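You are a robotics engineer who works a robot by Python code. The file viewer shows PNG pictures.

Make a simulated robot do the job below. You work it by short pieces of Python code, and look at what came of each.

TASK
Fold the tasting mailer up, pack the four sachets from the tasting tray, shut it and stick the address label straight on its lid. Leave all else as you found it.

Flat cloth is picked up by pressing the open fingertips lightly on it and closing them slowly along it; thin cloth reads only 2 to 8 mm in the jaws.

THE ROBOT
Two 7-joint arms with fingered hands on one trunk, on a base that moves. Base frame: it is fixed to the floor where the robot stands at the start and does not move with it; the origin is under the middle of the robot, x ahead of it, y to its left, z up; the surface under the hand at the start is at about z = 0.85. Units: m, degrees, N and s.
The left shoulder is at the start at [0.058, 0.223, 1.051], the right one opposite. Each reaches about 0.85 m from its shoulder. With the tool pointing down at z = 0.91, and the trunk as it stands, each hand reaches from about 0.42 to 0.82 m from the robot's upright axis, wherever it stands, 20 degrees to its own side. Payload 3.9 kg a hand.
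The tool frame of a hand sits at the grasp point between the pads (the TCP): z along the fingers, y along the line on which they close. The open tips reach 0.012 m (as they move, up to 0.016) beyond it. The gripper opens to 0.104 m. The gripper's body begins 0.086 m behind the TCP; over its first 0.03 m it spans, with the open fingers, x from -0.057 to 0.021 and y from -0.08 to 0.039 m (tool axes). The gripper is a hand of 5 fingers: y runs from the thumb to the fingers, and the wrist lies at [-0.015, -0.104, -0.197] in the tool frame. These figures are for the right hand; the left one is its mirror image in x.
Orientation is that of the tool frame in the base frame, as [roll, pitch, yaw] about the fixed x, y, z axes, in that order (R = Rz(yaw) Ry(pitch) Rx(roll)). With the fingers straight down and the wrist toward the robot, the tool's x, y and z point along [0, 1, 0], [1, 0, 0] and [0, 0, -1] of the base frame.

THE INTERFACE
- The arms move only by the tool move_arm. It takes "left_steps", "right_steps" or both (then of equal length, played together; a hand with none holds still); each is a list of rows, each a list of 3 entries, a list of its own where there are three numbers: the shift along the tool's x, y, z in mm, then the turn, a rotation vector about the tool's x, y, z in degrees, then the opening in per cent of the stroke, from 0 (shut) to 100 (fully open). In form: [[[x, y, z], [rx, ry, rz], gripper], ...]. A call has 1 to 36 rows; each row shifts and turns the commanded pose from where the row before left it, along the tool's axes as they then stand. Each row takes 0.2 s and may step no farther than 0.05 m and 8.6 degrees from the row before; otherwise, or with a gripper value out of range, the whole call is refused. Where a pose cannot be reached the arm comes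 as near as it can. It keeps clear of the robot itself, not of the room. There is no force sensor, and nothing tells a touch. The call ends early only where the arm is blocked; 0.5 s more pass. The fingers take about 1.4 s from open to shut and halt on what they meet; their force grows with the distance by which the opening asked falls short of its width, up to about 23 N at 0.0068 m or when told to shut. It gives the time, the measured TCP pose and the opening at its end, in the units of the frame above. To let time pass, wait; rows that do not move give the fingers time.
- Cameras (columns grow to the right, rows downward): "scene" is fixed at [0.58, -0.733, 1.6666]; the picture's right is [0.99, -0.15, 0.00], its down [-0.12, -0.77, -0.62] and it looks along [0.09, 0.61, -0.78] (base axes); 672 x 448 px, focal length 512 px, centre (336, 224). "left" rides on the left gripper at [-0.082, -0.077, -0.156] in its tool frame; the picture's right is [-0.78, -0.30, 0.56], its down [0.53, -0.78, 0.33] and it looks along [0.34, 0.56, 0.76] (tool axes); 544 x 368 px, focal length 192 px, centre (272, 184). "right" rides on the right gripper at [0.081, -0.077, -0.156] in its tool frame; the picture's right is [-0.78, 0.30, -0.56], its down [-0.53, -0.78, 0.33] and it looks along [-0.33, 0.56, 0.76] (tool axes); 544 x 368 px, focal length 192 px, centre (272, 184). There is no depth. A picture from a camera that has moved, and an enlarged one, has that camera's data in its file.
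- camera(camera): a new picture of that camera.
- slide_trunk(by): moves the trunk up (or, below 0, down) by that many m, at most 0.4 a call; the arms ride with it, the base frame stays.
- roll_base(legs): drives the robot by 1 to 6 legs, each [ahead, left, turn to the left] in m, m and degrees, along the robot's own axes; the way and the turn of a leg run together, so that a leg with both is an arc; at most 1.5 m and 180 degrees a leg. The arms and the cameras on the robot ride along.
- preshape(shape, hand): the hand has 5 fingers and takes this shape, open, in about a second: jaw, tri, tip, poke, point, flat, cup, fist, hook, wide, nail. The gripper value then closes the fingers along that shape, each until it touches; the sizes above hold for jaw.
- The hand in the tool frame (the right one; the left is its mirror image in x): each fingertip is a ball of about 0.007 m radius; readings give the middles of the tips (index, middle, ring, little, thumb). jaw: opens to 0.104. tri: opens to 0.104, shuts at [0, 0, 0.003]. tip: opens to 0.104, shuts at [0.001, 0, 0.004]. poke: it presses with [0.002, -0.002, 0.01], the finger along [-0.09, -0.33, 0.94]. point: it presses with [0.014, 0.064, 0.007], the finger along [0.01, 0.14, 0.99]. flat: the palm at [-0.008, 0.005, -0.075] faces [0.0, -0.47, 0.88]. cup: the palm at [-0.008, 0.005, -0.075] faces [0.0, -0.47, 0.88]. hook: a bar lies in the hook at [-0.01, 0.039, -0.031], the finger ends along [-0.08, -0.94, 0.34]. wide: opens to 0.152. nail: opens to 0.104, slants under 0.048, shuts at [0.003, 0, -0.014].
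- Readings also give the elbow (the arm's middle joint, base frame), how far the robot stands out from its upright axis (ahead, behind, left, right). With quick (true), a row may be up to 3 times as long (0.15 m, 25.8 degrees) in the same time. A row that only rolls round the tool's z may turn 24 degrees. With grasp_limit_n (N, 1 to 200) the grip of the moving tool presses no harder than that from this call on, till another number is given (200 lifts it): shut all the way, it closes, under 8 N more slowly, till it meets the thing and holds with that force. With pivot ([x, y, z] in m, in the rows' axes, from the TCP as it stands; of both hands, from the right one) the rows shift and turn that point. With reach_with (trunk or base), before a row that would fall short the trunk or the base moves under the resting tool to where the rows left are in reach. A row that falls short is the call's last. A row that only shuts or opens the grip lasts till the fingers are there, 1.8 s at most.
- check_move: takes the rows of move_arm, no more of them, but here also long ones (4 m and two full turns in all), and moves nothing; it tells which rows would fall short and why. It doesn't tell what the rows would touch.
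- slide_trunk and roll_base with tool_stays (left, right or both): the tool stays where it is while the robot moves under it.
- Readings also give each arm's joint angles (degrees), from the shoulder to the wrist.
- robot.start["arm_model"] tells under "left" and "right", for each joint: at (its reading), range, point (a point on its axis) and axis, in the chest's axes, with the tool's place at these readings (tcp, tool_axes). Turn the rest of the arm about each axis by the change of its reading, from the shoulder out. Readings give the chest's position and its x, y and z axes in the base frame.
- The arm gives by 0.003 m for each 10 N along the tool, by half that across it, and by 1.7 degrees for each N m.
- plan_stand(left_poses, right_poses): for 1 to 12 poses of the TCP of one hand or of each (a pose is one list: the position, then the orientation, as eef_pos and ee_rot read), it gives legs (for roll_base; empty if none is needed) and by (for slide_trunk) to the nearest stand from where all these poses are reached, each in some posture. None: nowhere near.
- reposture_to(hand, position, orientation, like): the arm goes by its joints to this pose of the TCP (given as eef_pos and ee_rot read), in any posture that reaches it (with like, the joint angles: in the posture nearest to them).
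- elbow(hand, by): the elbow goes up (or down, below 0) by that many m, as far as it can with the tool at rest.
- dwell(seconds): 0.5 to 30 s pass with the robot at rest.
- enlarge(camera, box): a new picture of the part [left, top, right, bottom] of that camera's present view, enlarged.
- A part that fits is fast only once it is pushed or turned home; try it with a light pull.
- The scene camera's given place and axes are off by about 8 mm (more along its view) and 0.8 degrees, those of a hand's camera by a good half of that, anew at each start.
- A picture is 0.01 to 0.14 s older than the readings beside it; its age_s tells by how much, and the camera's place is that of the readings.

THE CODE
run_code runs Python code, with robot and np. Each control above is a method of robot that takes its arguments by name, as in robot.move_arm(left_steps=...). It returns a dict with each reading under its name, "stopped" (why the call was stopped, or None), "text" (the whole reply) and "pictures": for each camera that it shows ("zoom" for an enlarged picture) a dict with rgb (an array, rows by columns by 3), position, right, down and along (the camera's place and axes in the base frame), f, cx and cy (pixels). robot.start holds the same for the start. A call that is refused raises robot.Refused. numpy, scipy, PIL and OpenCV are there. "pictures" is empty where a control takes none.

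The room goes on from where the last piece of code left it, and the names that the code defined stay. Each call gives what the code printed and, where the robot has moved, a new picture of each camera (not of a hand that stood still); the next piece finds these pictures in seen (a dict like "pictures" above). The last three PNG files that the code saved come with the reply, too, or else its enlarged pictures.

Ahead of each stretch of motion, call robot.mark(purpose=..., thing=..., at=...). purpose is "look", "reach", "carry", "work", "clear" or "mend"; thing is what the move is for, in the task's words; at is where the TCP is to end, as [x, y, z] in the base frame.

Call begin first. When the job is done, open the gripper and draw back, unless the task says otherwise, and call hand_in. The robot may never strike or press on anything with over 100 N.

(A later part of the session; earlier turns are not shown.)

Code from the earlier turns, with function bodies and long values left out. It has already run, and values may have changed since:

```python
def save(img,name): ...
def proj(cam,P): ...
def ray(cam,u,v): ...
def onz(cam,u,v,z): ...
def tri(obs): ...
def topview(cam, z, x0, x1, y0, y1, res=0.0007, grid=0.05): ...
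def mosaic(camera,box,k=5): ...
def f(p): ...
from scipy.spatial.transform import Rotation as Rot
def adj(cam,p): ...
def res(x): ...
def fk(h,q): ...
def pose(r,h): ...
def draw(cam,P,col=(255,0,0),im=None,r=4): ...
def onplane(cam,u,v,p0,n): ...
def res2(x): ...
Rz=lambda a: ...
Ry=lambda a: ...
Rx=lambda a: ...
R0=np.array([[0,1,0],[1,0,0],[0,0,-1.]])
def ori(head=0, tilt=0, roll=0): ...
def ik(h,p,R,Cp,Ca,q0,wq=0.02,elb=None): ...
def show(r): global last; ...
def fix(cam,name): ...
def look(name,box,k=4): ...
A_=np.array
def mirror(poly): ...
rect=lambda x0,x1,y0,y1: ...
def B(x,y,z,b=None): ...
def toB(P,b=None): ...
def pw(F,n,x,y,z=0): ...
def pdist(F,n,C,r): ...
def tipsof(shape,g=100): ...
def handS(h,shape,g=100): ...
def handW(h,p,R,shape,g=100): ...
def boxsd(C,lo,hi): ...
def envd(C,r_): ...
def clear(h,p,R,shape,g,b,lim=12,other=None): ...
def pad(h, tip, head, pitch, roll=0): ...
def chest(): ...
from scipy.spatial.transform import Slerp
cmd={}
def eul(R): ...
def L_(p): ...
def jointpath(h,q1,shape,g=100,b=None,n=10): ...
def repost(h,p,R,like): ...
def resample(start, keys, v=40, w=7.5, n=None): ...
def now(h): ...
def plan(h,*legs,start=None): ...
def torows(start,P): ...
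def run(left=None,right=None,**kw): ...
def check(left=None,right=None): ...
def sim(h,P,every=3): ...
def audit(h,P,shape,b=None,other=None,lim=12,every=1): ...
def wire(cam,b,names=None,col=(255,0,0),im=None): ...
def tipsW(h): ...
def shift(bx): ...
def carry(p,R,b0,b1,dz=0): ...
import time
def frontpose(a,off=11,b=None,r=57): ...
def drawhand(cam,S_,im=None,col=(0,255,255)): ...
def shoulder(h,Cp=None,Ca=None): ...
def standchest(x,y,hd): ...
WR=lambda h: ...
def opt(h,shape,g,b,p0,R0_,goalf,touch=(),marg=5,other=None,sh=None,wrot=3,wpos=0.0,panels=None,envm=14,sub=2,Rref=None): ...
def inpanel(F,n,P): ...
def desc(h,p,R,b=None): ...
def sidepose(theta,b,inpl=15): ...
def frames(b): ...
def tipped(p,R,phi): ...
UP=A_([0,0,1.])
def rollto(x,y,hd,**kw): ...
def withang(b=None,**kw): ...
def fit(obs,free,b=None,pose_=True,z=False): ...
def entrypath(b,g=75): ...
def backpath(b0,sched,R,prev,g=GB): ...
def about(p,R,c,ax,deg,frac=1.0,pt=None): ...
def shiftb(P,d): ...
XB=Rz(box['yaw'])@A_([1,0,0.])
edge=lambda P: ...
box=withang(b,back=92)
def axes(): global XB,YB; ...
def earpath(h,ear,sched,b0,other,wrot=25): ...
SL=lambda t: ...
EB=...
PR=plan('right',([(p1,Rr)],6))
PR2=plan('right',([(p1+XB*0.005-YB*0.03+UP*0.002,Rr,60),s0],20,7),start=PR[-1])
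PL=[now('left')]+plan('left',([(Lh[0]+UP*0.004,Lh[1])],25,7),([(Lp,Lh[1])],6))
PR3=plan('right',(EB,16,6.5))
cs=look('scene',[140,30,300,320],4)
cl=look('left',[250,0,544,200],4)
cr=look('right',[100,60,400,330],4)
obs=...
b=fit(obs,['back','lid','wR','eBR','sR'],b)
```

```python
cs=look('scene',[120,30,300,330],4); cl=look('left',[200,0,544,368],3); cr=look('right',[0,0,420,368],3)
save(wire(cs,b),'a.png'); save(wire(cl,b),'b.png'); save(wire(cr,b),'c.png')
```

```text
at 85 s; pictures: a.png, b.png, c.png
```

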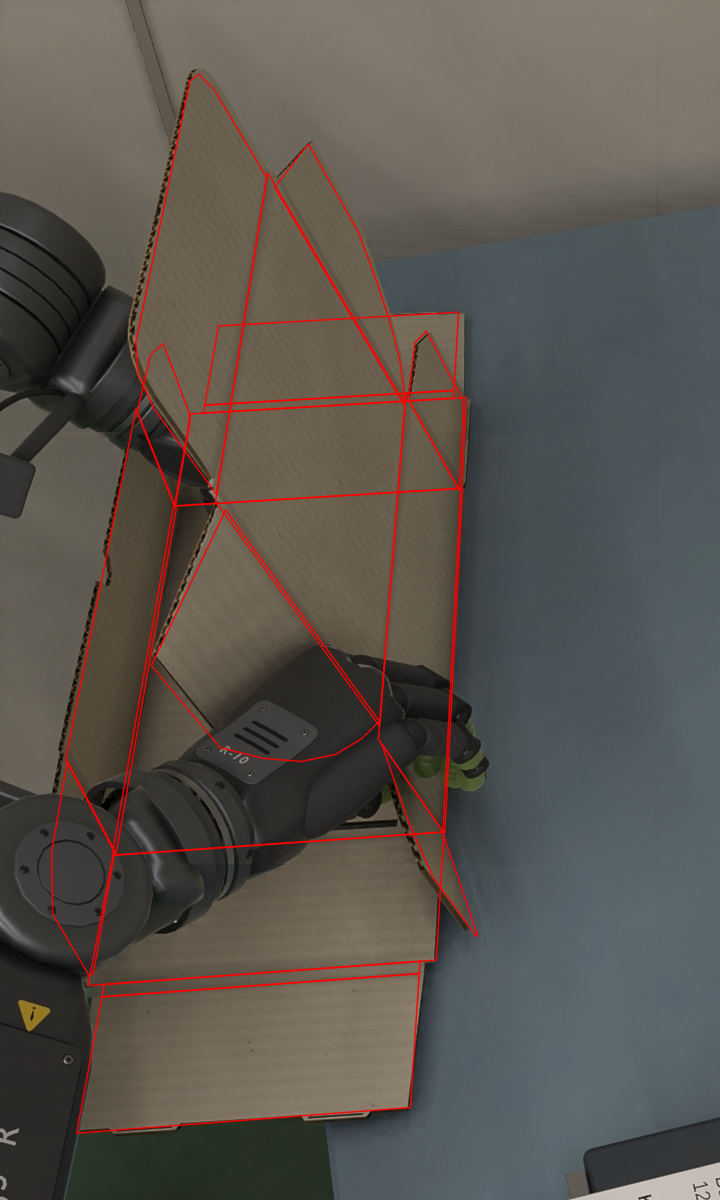

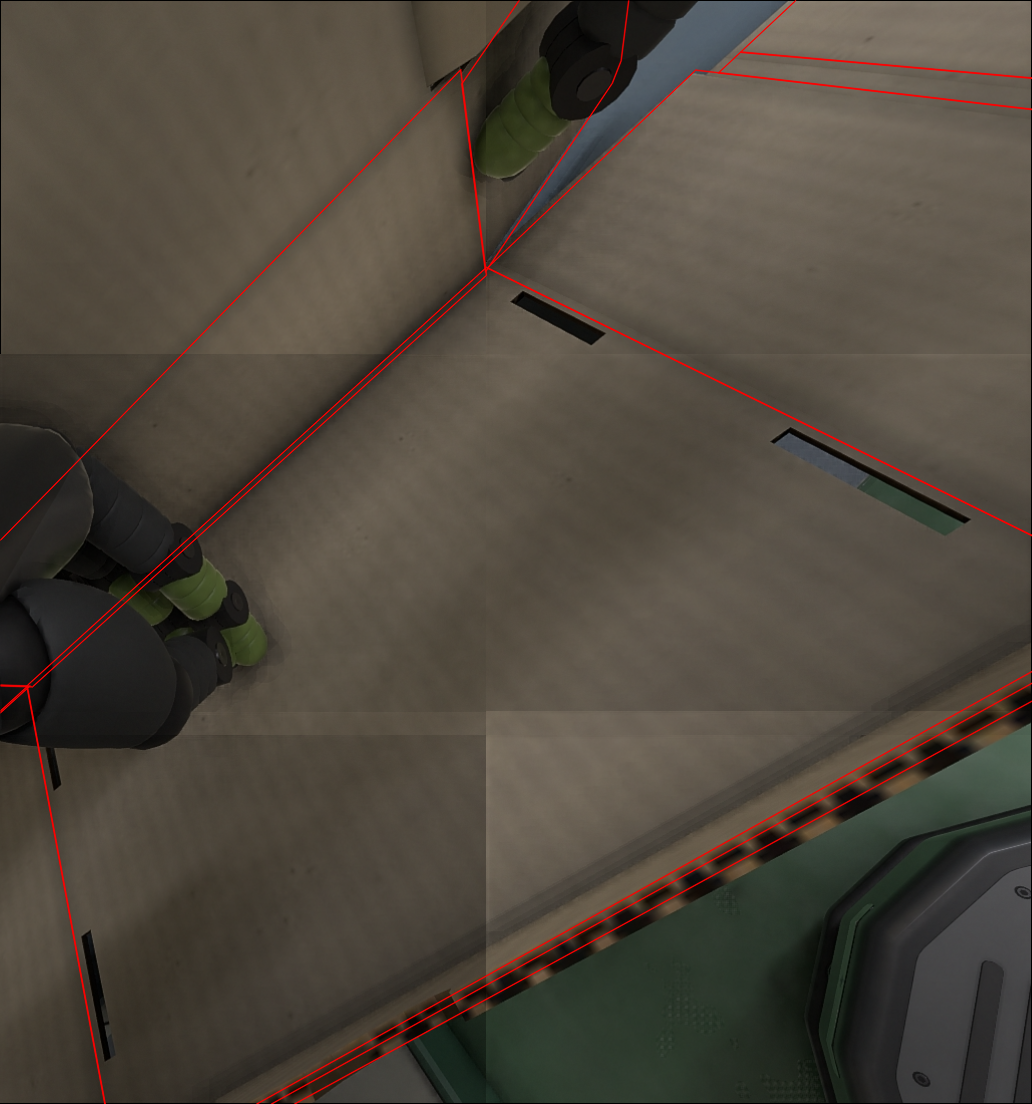

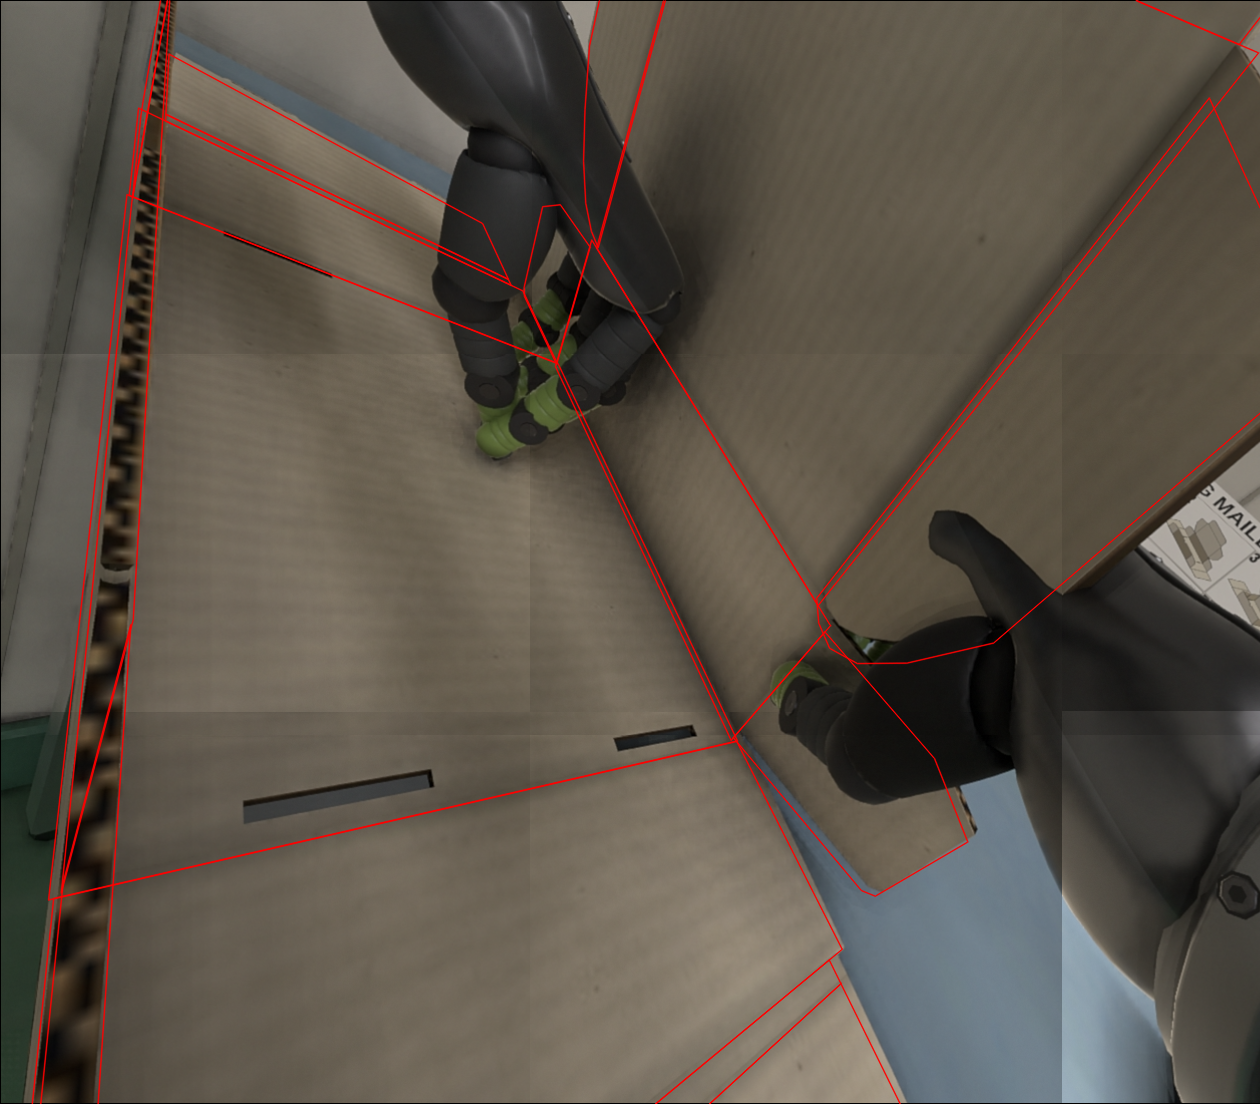

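```python
jam=b; box=withang(b,back=92,lid=-1,wR=10,eBR=0,sR=0); axes()
def ori2(head,tilt,roll): return ori(box['yaw']+head,tilt,roll)
def at(h,fing,g,R,P): return A_(P)-R@(tipsof('jaw',g)[fing]*[1 if h=='right' else -1,1,1])/1000
LS=handW('left',*pose(last,'left'),'jaw',0)
for hd,tl,rl in((15,0,25),(20,5,30),(25,5,35),(15,-5,30)):
    R=ori2(hd,tl,rl); p=at('right',0,45,R,B(81+25,-184,24))
    print(hd,tl,rl,clear('right',p,R,'jaw',45,box,14,LS),toB(p+tipsof('jaw',45)@R.T/1000).round().tolist(),(p+R@WR('right')).round(2))
print(desc('right',*cmd['right']))
```

```text
15 0 25 table:ringT 8 [[106.0, -184.0, 24.0], [112.0, -198.0, 16.0], [116.0, -215.0, 12.0], [122.0, -235.0, 20.0], [54.0, -205.0, 23.0]] [ 0.38 -0.29  1.05]
20 5 30 sR:thT 12(56,-207) | tR:thT 10(56,-207) | iR:thT 10(56,-207) | table:ringT 5 [[106.0, -184.0, 24.0], [113.0, -197.0, 15.0], [118.0, -213.0, 10.0], [124.0, -233.0, 15.0], [56.0, -207.0, 18.0]] [ 0.37 -0.31  1.03]
25 5 35 sR:thT 13(58,-211) | tR:thT 10(58,-211) | iR:thT 10(58,-211) | table:ringT 2 [[106.0, -184.0, 24.0], [113.0, -196.0, 14.0], [120.0, -210.0, 7.0], [128.0, -231.0, 11.0], [58.0, -211.0, 18.0]] [ 0.39 -0.34  1.02]
15 -5 30 table:ringT 5 [[106.0, -184.0, 24.0], [111.0, -198.0, 15.0], [116.0, -213.0, 9.0], [123.0, -234.0, 15.0], [55.0, -207.0, 27.0]] [ 0.4  -0.31  1.05]
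axis head 50 pitch 24 z [ 0.32  0.35 -0.88] x [-0.78  0.63 -0.03] wrist [ 0.335 -0.244  1.026]
at 85 s; pictures: none, as the robot has not moved
```

```python
Rs=ori2(8,0,18); ps=at('right',0,50,Rs,B(81+30,-184,22))
p0,R0c=cmd['right']; sl=Slerp([0,1],Rot.from_matrix([R0c,Rs]))
i0=p0+R0c@tipsof('jaw',20)[0]/1000; print(toB(i0).round())
keys=[(at('right',0,45,R0c,B(90,-122,58)),R0c,45),(at('right',0,50,sl(.2).as_matrix(),B(104,-150,50)),sl(.2).as_matrix(),50),(at('right',0,50,sl(.55).as_matrix(),B(110,-175,36)),sl(.55).as_matrix(),50),(ps,Rs,50)]
PR=plan('right',(keys,14,6))
for i,(p,R,g) in enumerate(PR): print(i,clear('right',p,R,'jaw',g,withang(wR=10),9,LS),'||',clear('right',p,R,'jaw',g,withang(wR=25),-0.1))
sim('right',PR,3); check(None,PR)
```

```text
[  72. -108.   53.]
0 back:idx2 -10(151,-118) | lid:idx1 -6(176,-117) | eBR:idx2 -7(151,-118) | wR:palm -17(213,-172) || back:idx2 -10(151,-118) | lid:idx1 -6(176,-117) | eBR:idx2 -7(151,-118) | wR:palm -13(212,-159)
1 back:idx2 0(154,-124) | lid:idx1 5(179,-126) | eBR:idx2 -0(154,-124) | wR:idx1 -10(198,-140) || eBR:idx2 -0(154,-124) | wR:palm -15(211,-174)
2 eBR:thT 5(113,-179) | wR:palm -11(208,-178) || wR:palm -2(208,-176)
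3 eBR:thT 4(109,-192) | wR:palm 1(205,-189) || 
4 eBR:thT 7(108,-197) || 
5  || 
6  || 
7  || 
8  || 
9  || 
10 table:ringT 10 || 
0 [ 13.  56. -37. 127.   4. -44.  52.] 0.0 elb [ 0.27 -0.55  1.02] wr [ 0.34 -0.26  1.03]
3 [  8.  61. -32. 128.   7. -45.  59.] 0.0 elb [ 0.26 -0.58  1.04] wr [ 0.35 -0.28  1.03]
6 [  8.  60. -29. 129.  14. -57.  68.] 0.0 elb [ 0.26 -0.57  1.03] wr [ 0.35 -0.28  1.04]
9 [ 12.  54. -27. 127.  21. -71.  75.] 0.0 elb [ 0.27 -0.55  1.01] wr [ 0.36 -0.26  1.05]
10 [ 13.  53. -27. 127.  24. -76.  78.] 0.0 elb [ 0.27 -0.54  1.  ] wr [ 0.36 -0.26  1.06]
every row is in reach
right fingertips at the last pose, as now bent (base frame): [[0.472, -0.166, 0.876], [0.469, -0.183, 0.873], [0.473, -0.199, 0.869], [0.475, -0.217, 0.875], [0.451, -0.172, 0.878]]
at 85 s; pictures: scene
```

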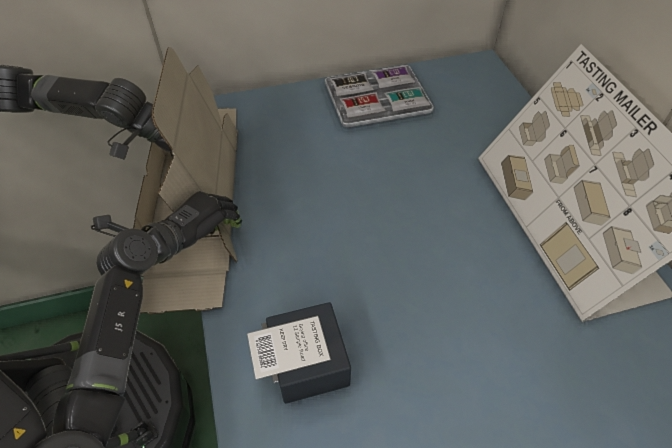

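```python
Rs=ori2(-3,0,18); ps=at('right',0,50,Rs,B(81+36,-181,23)); sl=Slerp([0,1],Rot.from_matrix([R0c,Rs]))
print(clear('right',ps,Rs,'jaw',50,box,18,LS),toB(ps+tipsof('jaw',50)@Rs.T/1000).round().tolist())
keys=[(at('right',0,45,R0c,B(90,-122,58)),R0c,45),(at('right',0,50,sl(.2).as_matrix(),B(104,-150,50)),sl(.2).as_matrix(),50),(at('right',0,50,sl(.55).as_matrix(),B(112,-175,36)),sl(.55).as_matrix(),50),(ps,Rs,50)]
PR=plan('right',(keys,14,6.5))
robot.mark(purpose='mend',thing='tasting mailer right back ear',at=L_(ps))
r=run(None,PR); time.sleep(1)
cs=look('scene',[120,30,300,330],4); cl=look('left',[200,0,544,368],3); cr=look('right',[0,0,420,368],3)
save(wire(cs,box),'a.png'); save(wire(cl,box),'b.png'); save(wire(cr,box),'c.png')
```

```text
eBR:thT 15(106,-185) | sR:thT 15(56,-185) | table:ringT 11 [[117.0, -181.0, 23.0], [118.0, -197.0, 17.0], [117.0, -214.0, 15.0], [116.0, -234.0, 25.0], [56.0, -185.0, 23.0]]
t 88.3 stopped None
left [0.4113, 0.0478, 0.8637] [175.5, 0.0, 77.0] w 0.0 jaw q [51.5, 19.3, -64.2, 95.0, 38.2, -62.3, 22.3] elb [0.0363, 0.2423, 1.0048]
right [0.4633, -0.1653, 0.8784] [179.9, -17.9, 83.1] w 0.0515 jaw q [14.3, 42.7, -25.5, 127.2, 13.9, -88.8, 81.8] elb [0.263, -0.5039, 0.9648]
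right err mm [-1.5  1.4  2. ] deg [-0.1 -0.1 -0.1] tips [[6.2, 33.4, 3.4], [-11.7, 32.1, 4.0], [-27.1, 32.8, 0.3], [-43.0, 34.9, -11.7], [-0.2, -34.2, 3.1]]
at 88 s; pictures: scene, right, a.png, b.png, c.png
```

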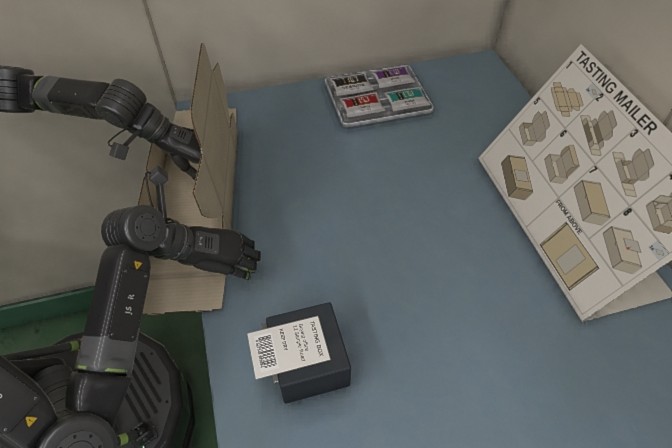

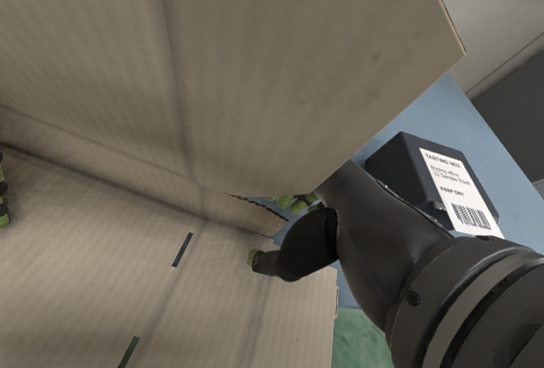

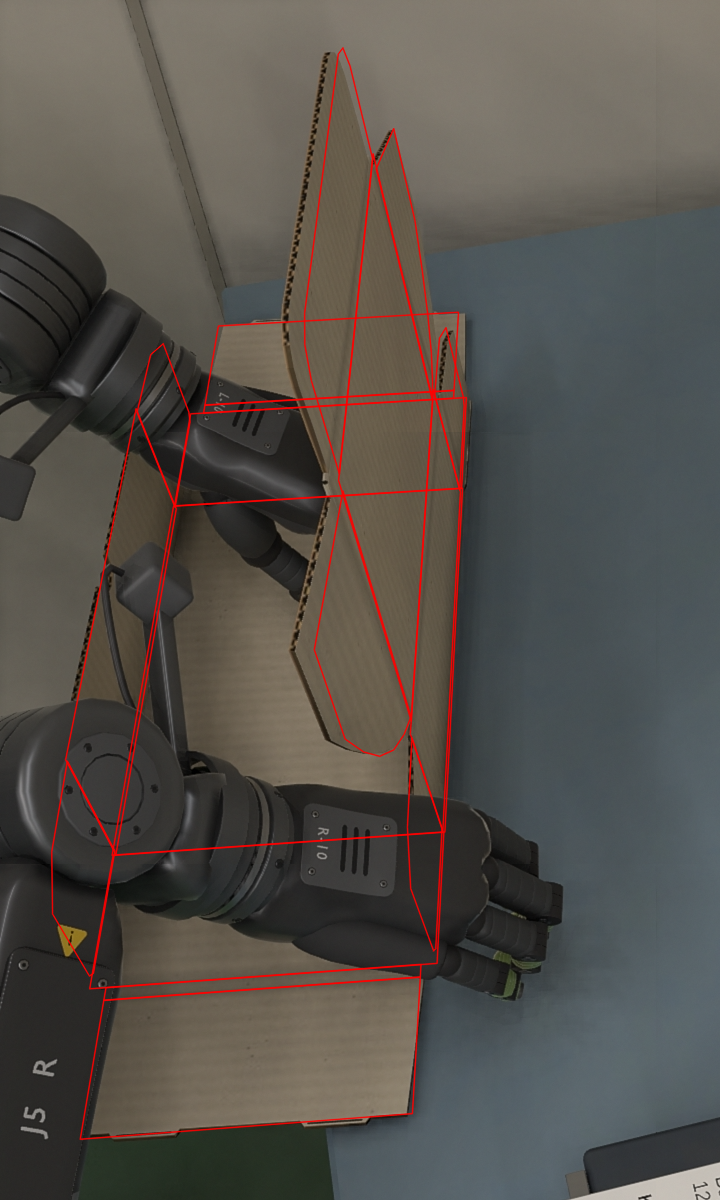

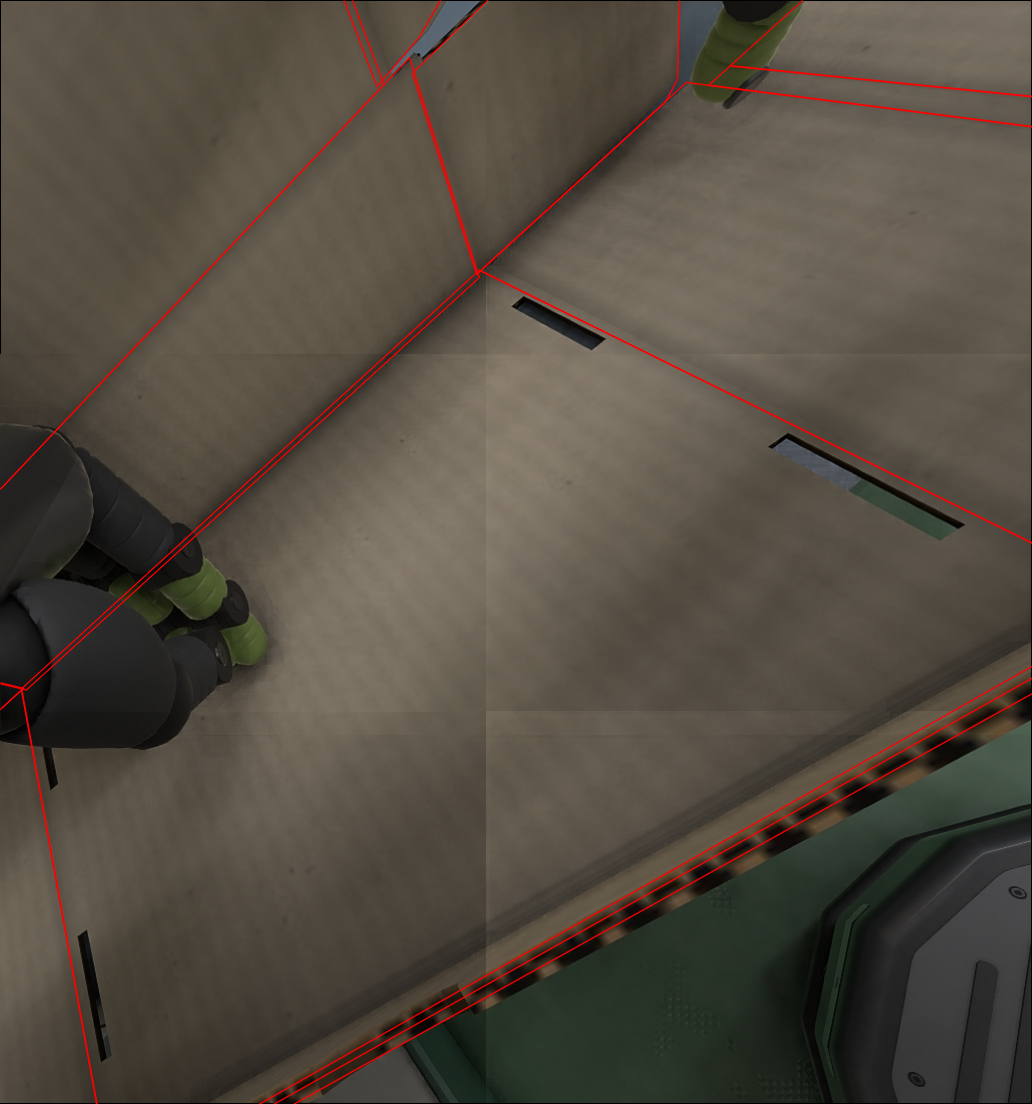

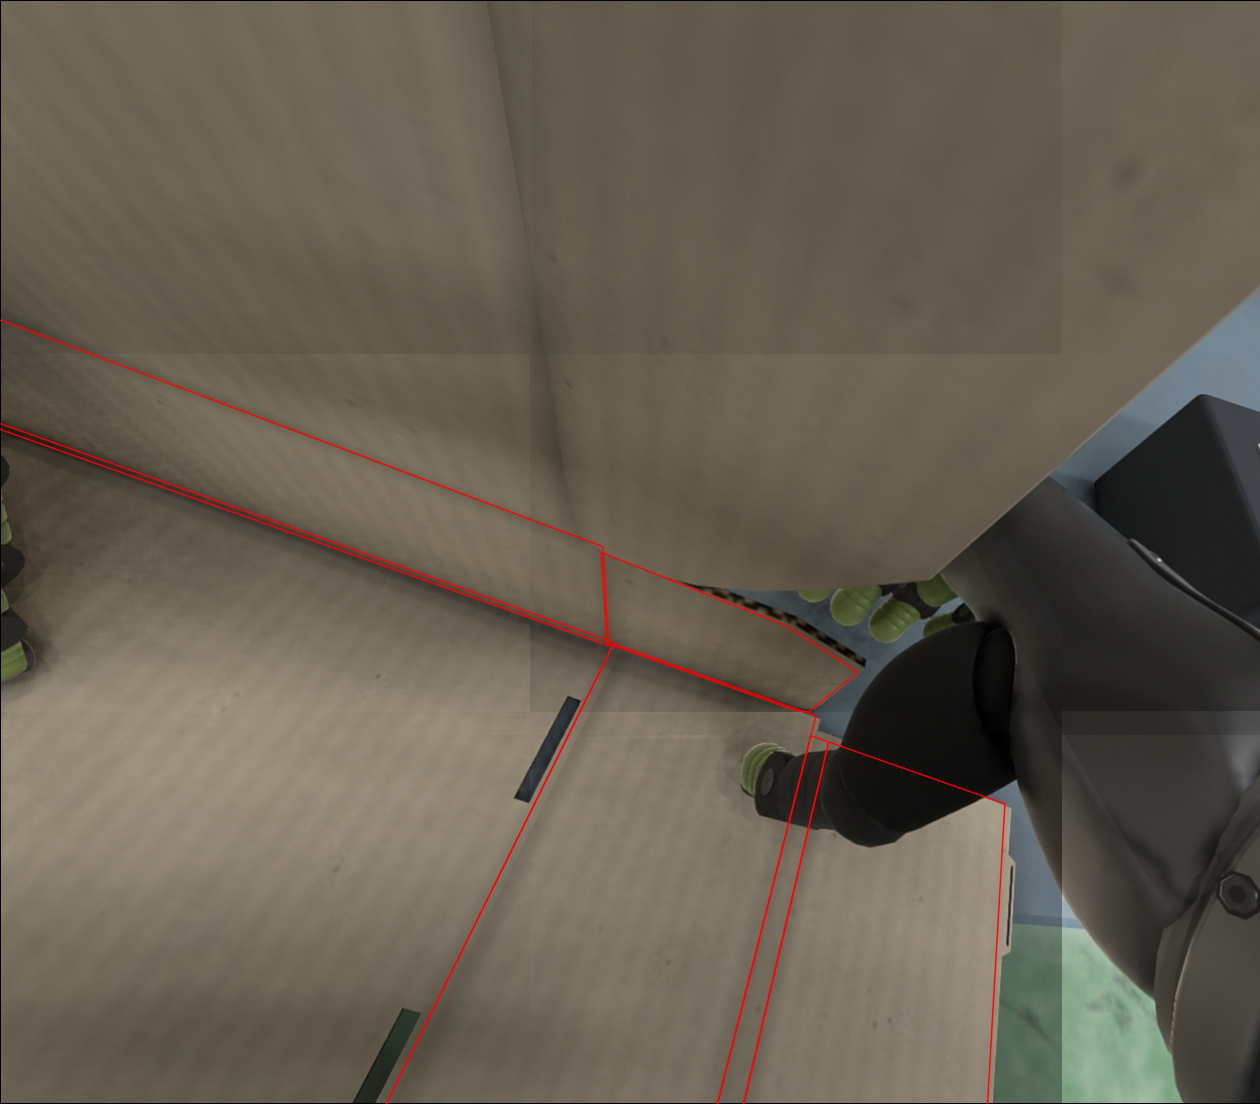

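```python
box['a']['wR']=15
pl,Rl=cmd['left']; pl=pl.copy(); pl[2]=0.8685
PL=plan('left',([(pl,Rl)],7),([(pl+XB*0.012+A_([0,0.004,0]),Rl)],3))
pr,Rr=cmd['right']; p1=pr+XB*0.016; c=B(28,140,0)
PR=[(pr+XB*0.008,Rr,50),(p1,Rr,50)]+[(*about(p1,Rr,c,UP,a),50) for a in(1,2.5,4.5,6.5,8.5,10,10.8)]
for p,R,g in PR[::4]: print(clear('right',p,R,'jaw',50,{'c':A_([9,9,9.]),'yaw':0,'a':{}},30))
robot.mark(purpose='mend',thing='tasting mailer',at=L_(PR[-1][0]))
r=run(PL,PR)
b=withang(); b['c']=c+Rz(10)@(box['c']-c); b['yaw']=box['yaw']+10
cs=look('scene',[120,30,320,330],4); cl=look('left',[200,0,544,368],3)
save(wire(cs,b),'a.png'); save(wire(cl,b),'b.png')
```

```text
table:ringT 11
table:ringT 11
table:ringT 11
t 90.7 stopped None
left [0.4213, 0.0513, 0.8701] [176.0, 0.1, 77.2] w 0.0 jaw q [53.0, 18.1, -63.7, 92.7, 39.7, -62.9, 21.2] elb [0.0476, 0.2359, 1.0099]
right [0.5406, -0.1503, 0.8782] [-179.8, -17.8, 94.0] w 0.0519 jaw q [23.8, 44.3, -25.3, 110.5, 27.3, -74.7, 65.3] elb [0.2987, -0.4871, 0.9835]
left err mm [-1.6  1.3  1.6] deg [-0.1  0.   0.3] tips [[-8.5, 1.3, 3.5], [11.6, 3.7, 2.9], [27.2, 3.6, -0.2], [42.5, 4.7, -11.7], [0.7, 4.0, -0.2]]
right err mm [-1.3  1.7  1.8] deg [-0.2  0.2  0. ] tips [[6.2, 33.4, 3.4], [-11.7, 32.1, 4.0], [-27.1, 32.8, 0.3], [-43.0, 34.9, -11.7], [-0.2, -34.2, 3.1]]
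at 91 s; pictures: scene, right, left, a.png, b.png
```

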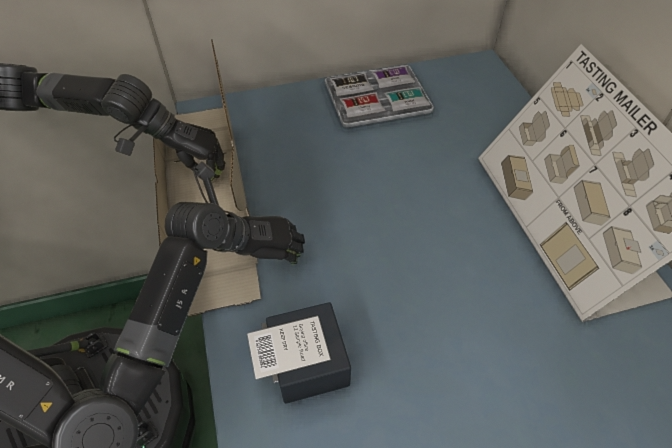

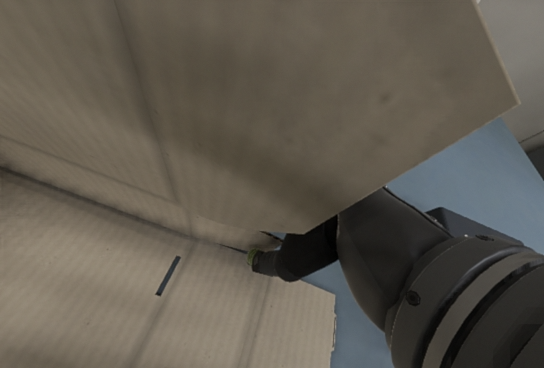

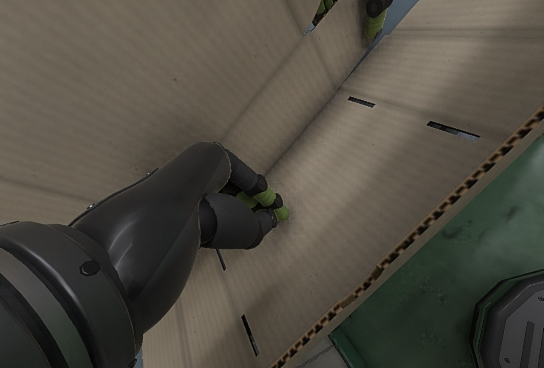

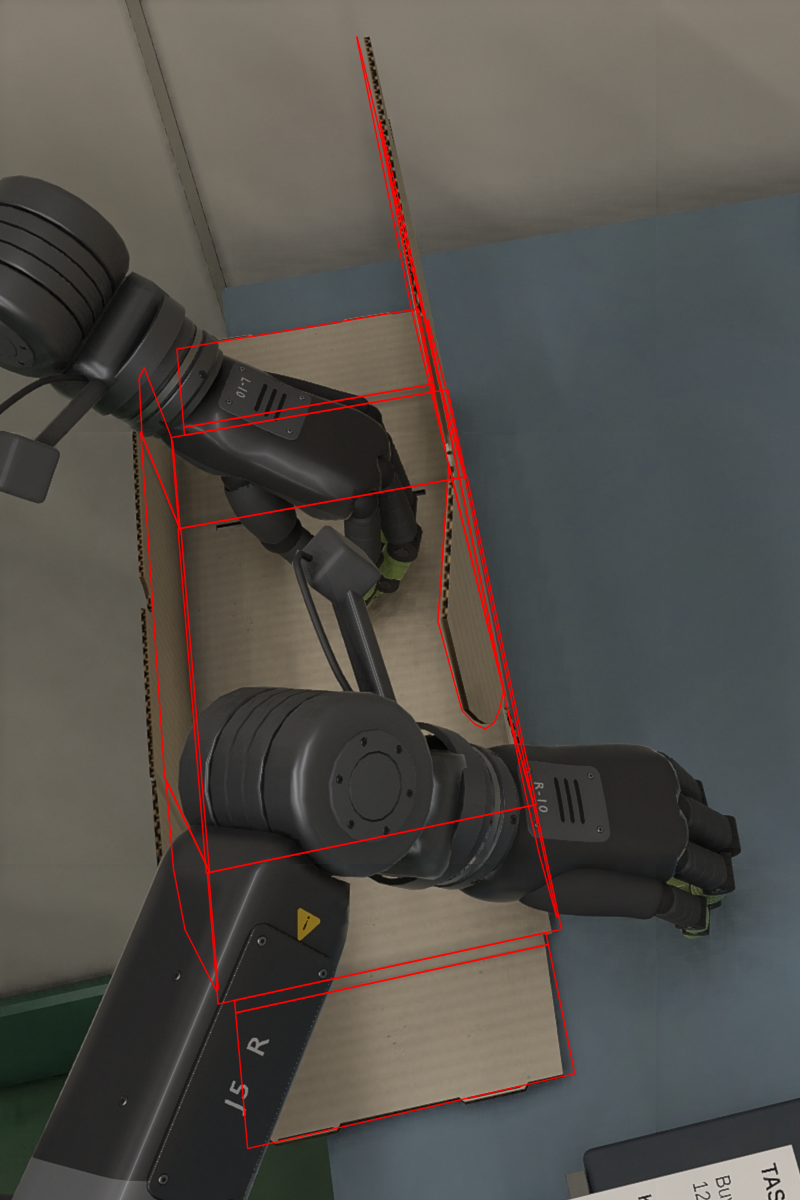

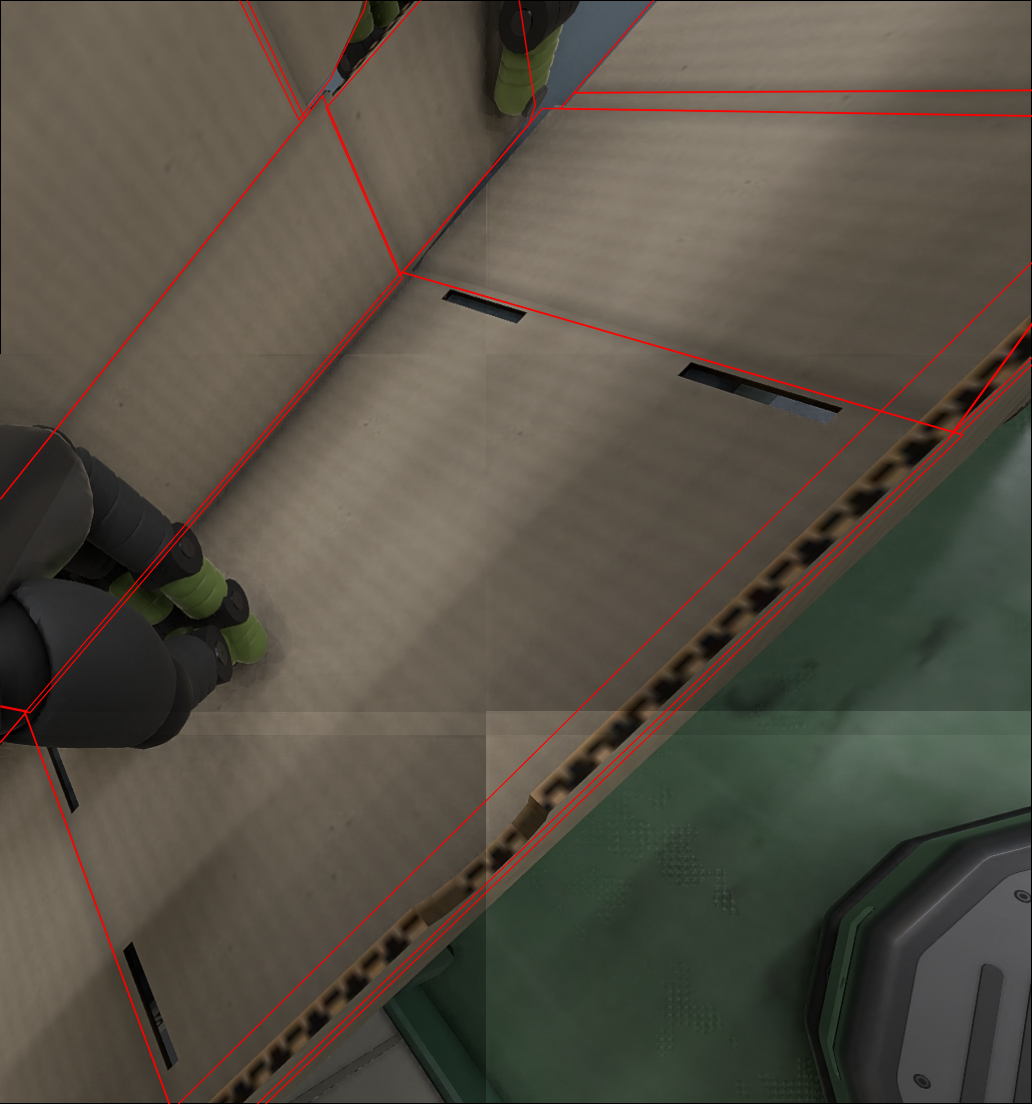

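```python
obs=[(cl,'base',(42,-117.3),(485,306)),(cl,'base',(-42,-117.3),(760,392)),(cl,'base',(-42,117.3),(151,1005)),(cl,'front',(-155,-10,0),(536,802)),(cs,'iR',(73,-279.5),(564,1075)),(cs,'iL',(73,279.5),(413,310)),(cs,'front',(-155,-10,0),(145,609)),(cs,'lid',(310.5,-113,0),(449,456)),(cs,'wR',(280,-179,0),(446,619))]
box=fit(obs,['back','front','wR'],b); axes()
print([round(float(edge(B(x,y,0)))) for x,y in((-73,-279),(-81,-122),(0,0),(-81,122),(-73,279))])
box['a'].update(back=92,lid=0,front=88)
def holdpose(h,xb,yb,hd,tl,z=8.8):
    R=Ry(0)@Rz(box['yaw'])@Ry(-tl)@Rz(hd)@R0; t=A_([0.002 if h=='left' else -0.002,0.003,0.0036]); return B(xb,yb,z)-R@t,R
q=A_(last['left_joint angles']); Cp,Ca=chest()
for tl in(14,6,0,-6):
    p,R=holdpose('left',36,32,-25,tl); q,e,J=ik('left',p,R,Cp,Ca,q)
    ang=[a for a in np.arange(100,70,-0.5) if min(pdist(frames(withang(back=a)),k,*handW('left',p,R,'jaw',0)[:2])[0].min() for k in('back','lid'))>-0.3][0]
    print(tl,'wall',ang,clear('left',p,R,'jaw',0,withang(back=ang),8),q.round(),J[3].round(2))
```

```text
c [0.4113 0.0187 0.8525] yaw 6.1 {'front': 89.8, 'back': 90.9, 'lid': -1.0, 'wR': 12.9, 'eBR': 0.0, 'sR': 0.0} tip None res [-1. -0. -1. -2.  3.  2. -2.  2.  1.  4.  0.  1.  0.  2.  1.  0.  0.  5.]
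[-39, -46, 36, -44, -35]
14 wall 94.5 base:idxT 0(30,25) | back:lit1 -0(143,60) | lid:lit1 4(154,62) | table:idxT 3 [ 51.  20. -65.  92.  35. -51.  16.] [0.04 0.24 1.  ]
6 wall 88.0 base:idxT 1(30,25) | back:lit1 -0(137,60) | lid:lit1 6(154,63) | table:idxT 4 [ 55.  17. -65.  87.  43. -58.  13.] [0.06 0.24 1.02]
0 wall 83.0 base:midT 2(40,39) | back:lit1 -0(133,60) | lid:lit1 7(150,63) | table:midT 5 [ 57.  14. -65.  83.  49. -62.  10.] [0.07 0.23 1.03]
-6 wall 77.0 base:midT 1(41,39) | back:lit1 -0(128,60) | table:midT 4 [ 60.  12. -65.  77.  54. -67.   8.] [0.09 0.22 1.04]
at 91 s; pictures: none, as the robot has not moved
```

```python
def wallang(h,p,R,g=0):
    C,r_,_=handW(h,p,R,'jaw',g)
    return [a for a in np.arange(100,70,-0.5) if min(pdist(frames(withang(back=a)),k,C,r_)[0].min() for k in('back','lid'))>-0.3][0]
H1=holdpose('left',37,45,-17,13); H2=holdpose('left',37,45,-17,3); print(wallang('left',*H1),wallang('left',*H2))
LS=handW('left',*H2,'jaw',0); bw=withang(back=87)
EB=earpath('right','eBR',[(0,50,ori2(0,0,16),0,62,21),(20,50,ori2(-3,0,18),0,62,22),(45,48,ori2(0,2,22),0,62,27),(70,45,ori2(6,6,26),0,62,34),(95,40,ori2(15,10,28),0,62,38),(115,35,ori2(25,14,26),0,62,40),(135,30,ori2(33,18,24),0,62,40)],bw,LS,wrot=60)
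```

```text
96.5 89.0
0 cost 0.0 axis head 20 pitch 50 z [-0.    0.28 -0.96] x [-0.    0.96  0.28] wrist [ 0.396 -0.243  1.058] 
      eBR:idxT 1(102,-182) | table:ringT 8
20 cost 0.0 axis head 19 pitch 49 z [ 0.02  0.31 -0.95] x [0.05 0.95 0.31] wrist [ 0.37  -0.244  1.057] 
      eBR:idxT 0(103,-182) | iR:ringT 6(70,-215) | table:ringT 9
45 cost 0.0 axis head 25 pitch 46 z [ 0.03  0.37 -0.93] x [-0.    0.93  0.37] wrist [ 0.346 -0.254  1.053] 
      eBR:idxT 1(108,-183)
70 cost 0.0 axis head 31 pitch 41 z [ 0.06  0.44 -0.89] x [-0.09  0.89  0.44] wrist [ 0.328 -0.258  1.045] 
      eBR:idxT 1(115,-183)
95 cost 0.0 axis head 39 pitch 37 z [ 0.05  0.49 -0.87] x [-0.23  0.85  0.47] wrist [ 0.331 -0.255  1.037] 
      eBR:idxT 0(119,-182)
115 cost 0.0 axis head 45 pitch 34 z [ 0.04  0.49 -0.87] x [-0.38  0.81  0.44] wrist [ 0.347 -0.247  1.032] 
      eBR:idxT 1(121,-182)
135 cost 7.1 axis head 45 pitch 30 z [ 0.11  0.49 -0.86] x [-0.47  0.79  0.39] wrist [ 0.349 -0.235  1.027] 
      eBR:mid2 0(152,-154) | wR:lit1 4(158,-145)
at 91 s; pictures: none, as the robot has not moved
```

```python
H2=holdpose('left',37,45,-17,0); print(wallang('left',*H2)); LS=handW('left',*H2,'jaw',0)
EB=EB[:4]+earpath('right','eBR',[(95,55,ori2(14,10,28),0,62,38),(115,70,ori2(22,14,26),0,62,42),(135,80,ori2(26,18,24),0,62,45)],bw,LS,wrot=60)
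dz=UP*0.0095
PL=plan('left',([(H1[0]+UP*0.004,H1[1])],14,5),([(H1[0]-dz,H1[1])],7),([(H2[0]-dz,H2[1])],10,4.5))
s0=shiftb(EB[0],XB*0.008)
PR=plan('right',([s0],12,5)); audit('right',PR,'jaw',box,LS,lim=6); audit('left',PL[:3],'jaw',box,lim=3)
robot.mark(purpose='reach',thing='tasting mailer right back ear',at=L_(s0[0]))
r=run(PL,PR)
cs=look('scene',[120,30,320,330],4); cr=look('right',[100,100,400,330],4)
save(wire(cs,bw),'a.png'); save(wire(cr,bw),'b.png')
```

```text
86.5
95 cost 0.0 axis head 38 pitch 37 z [ 0.06  0.49 -0.87] x [-0.21  0.86  0.47] wrist [ 0.32  -0.255  1.035] 
      eBR:idxT 0(119,-182)
115 cost 0.8 axis head 42 pitch 35 z [ 0.06  0.49 -0.87] x [-0.34  0.83  0.44] wrist [ 0.322 -0.249  1.03 ] 
      eFR:th1 5(-151,-157) | eBR:idxT 0(123,-181)
135 cost 0.0 axis head 42 pitch 32 z [ 0.11  0.48 -0.87] x [-0.4   0.82  0.41] wrist [ 0.32  -0.236  1.021] 
      eBR:idxT 0(126,-182)
0 eBR:thT 1(105,-184)
2 table:ringT 9
3 table:ringT 8
2 base:idxT -2(32,37) | table:idxT 1
t 92.5 stopped None
left [0.4415, 0.0667, 0.8643] [179.1, -0.3, 79.2] w 0.0 jaw q [55.4, 15.0, -63.3, 84.6, 41.7, -64.0, 18.9] elb [0.0661, 0.2273, 1.018]
right [0.4986, -0.1601, 0.8749] [-179.9, -15.8, 95.8] w 0.0519 jaw q [18.6, 46.6, -25.2, 118.8, 25.2, -77.6, 67.7] elb [0.285, -0.5045, 0.987]
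left err mm [1.5 0.7 8.9] deg [ 0.1 -0.9  0.1] tips [[-8.5, 1.3, 3.5], [11.6, 3.7, 2.9], [27.2, 3.6, -0.2], [42.5, 4.7, -11.7], [0.7, 4.0, -0.2]]
right err mm [-1.8  2.3  2.1] deg [-0.2  0.1 -0.3] tips [[6.2, 33.4, 3.4], [-11.7, 32.1, 4.0], [-27.1, 32.8, 0.3], [-43.0, 34.9, -11.7], [-0.2, -34.2, 3.1]]
at 92 s; pictures: scene, right, left, a.png, b.png
```

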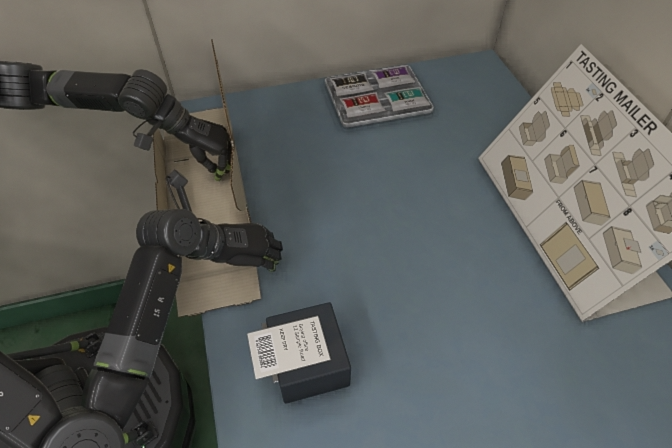

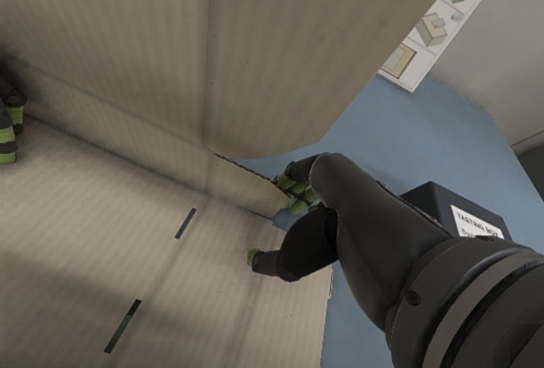

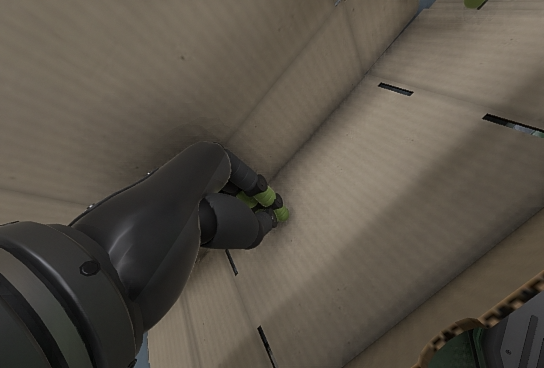

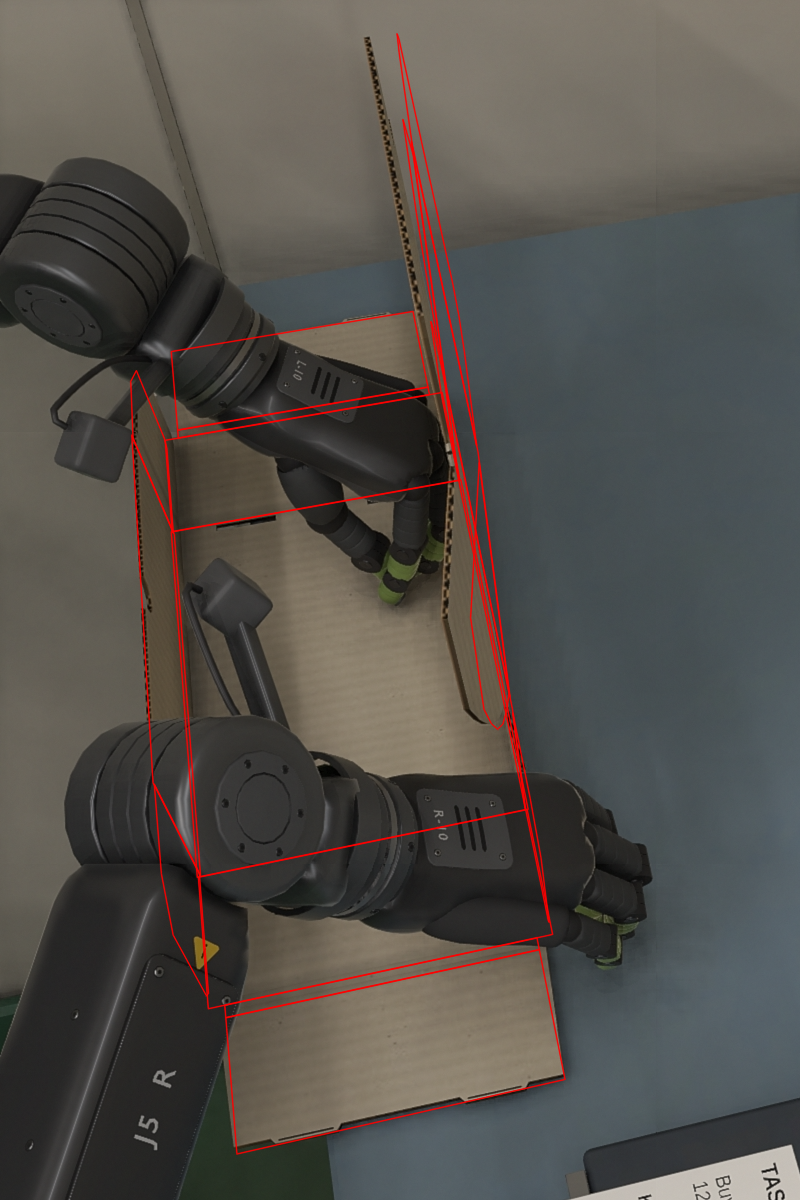

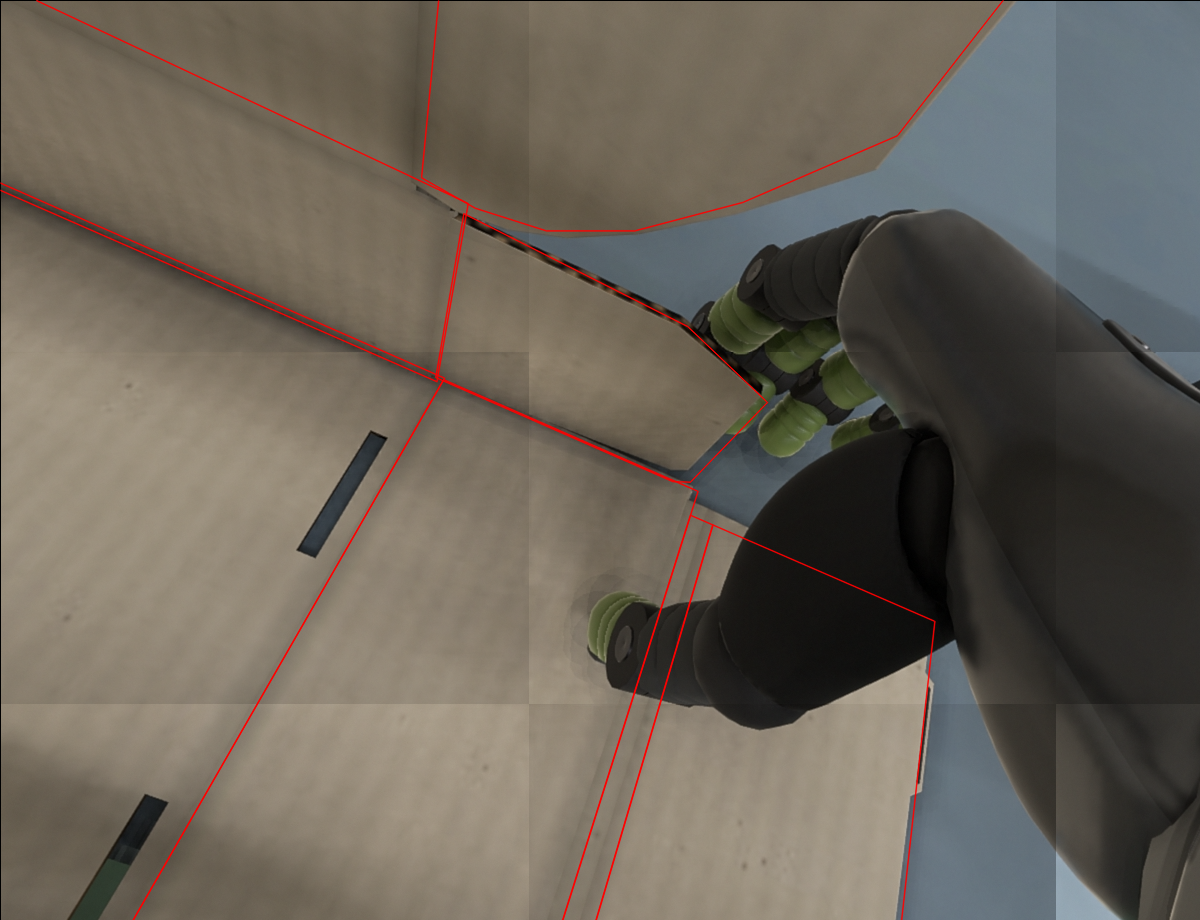

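```python
import inspect
for c in ['scene','left','right']:
    r=robot.camera(camera=c); 
    pic=r['pictures'][c]
    from PIL import Image
    im=Image.fromarray(np.array(pic['rgb']).astype(np.uint8)); im=im.resize((im.width*2,im.height*2),Image.LANCZOS); im.save(f'now_{c}.png')
for k in EB: print(desc('right',k[0],k[1]),k[2])
```

```text
axis head 20 pitch 50 z [-0.    0.28 -0.96] x [-0.    0.96  0.28] wrist [ 0.396 -0.243  1.058] 50
axis head 19 pitch 49 z [ 0.02  0.31 -0.95] x [0.05 0.95 0.31] wrist [ 0.37  -0.244  1.057] 50
axis head 25 pitch 46 z [ 0.03  0.37 -0.93] x [-0.    0.93  0.37] wrist [ 0.346 -0.254  1.053] 48
axis head 31 pitch 41 z [ 0.06  0.44 -0.89] x [-0.09  0.89  0.44] wrist [ 0.328 -0.258  1.045] 45
axis head 38 pitch 37 z [ 0.06  0.49 -0.87] x [-0.21  0.86  0.47] wrist [ 0.32  -0.255  1.035] 55
axis head 42 pitch 35 z [ 0.06  0.49 -0.87] x [-0.34  0.83  0.44] wrist [ 0.322 -0.249  1.03 ] 70
axis head 42 pitch 32 z [ 0.11  0.48 -0.87] x [-0.4   0.82  0.41] wrist [ 0.32  -0.236  1.021] 80
at 92 s; pictures: now_scene.png, now_left.png, now_right.png
```

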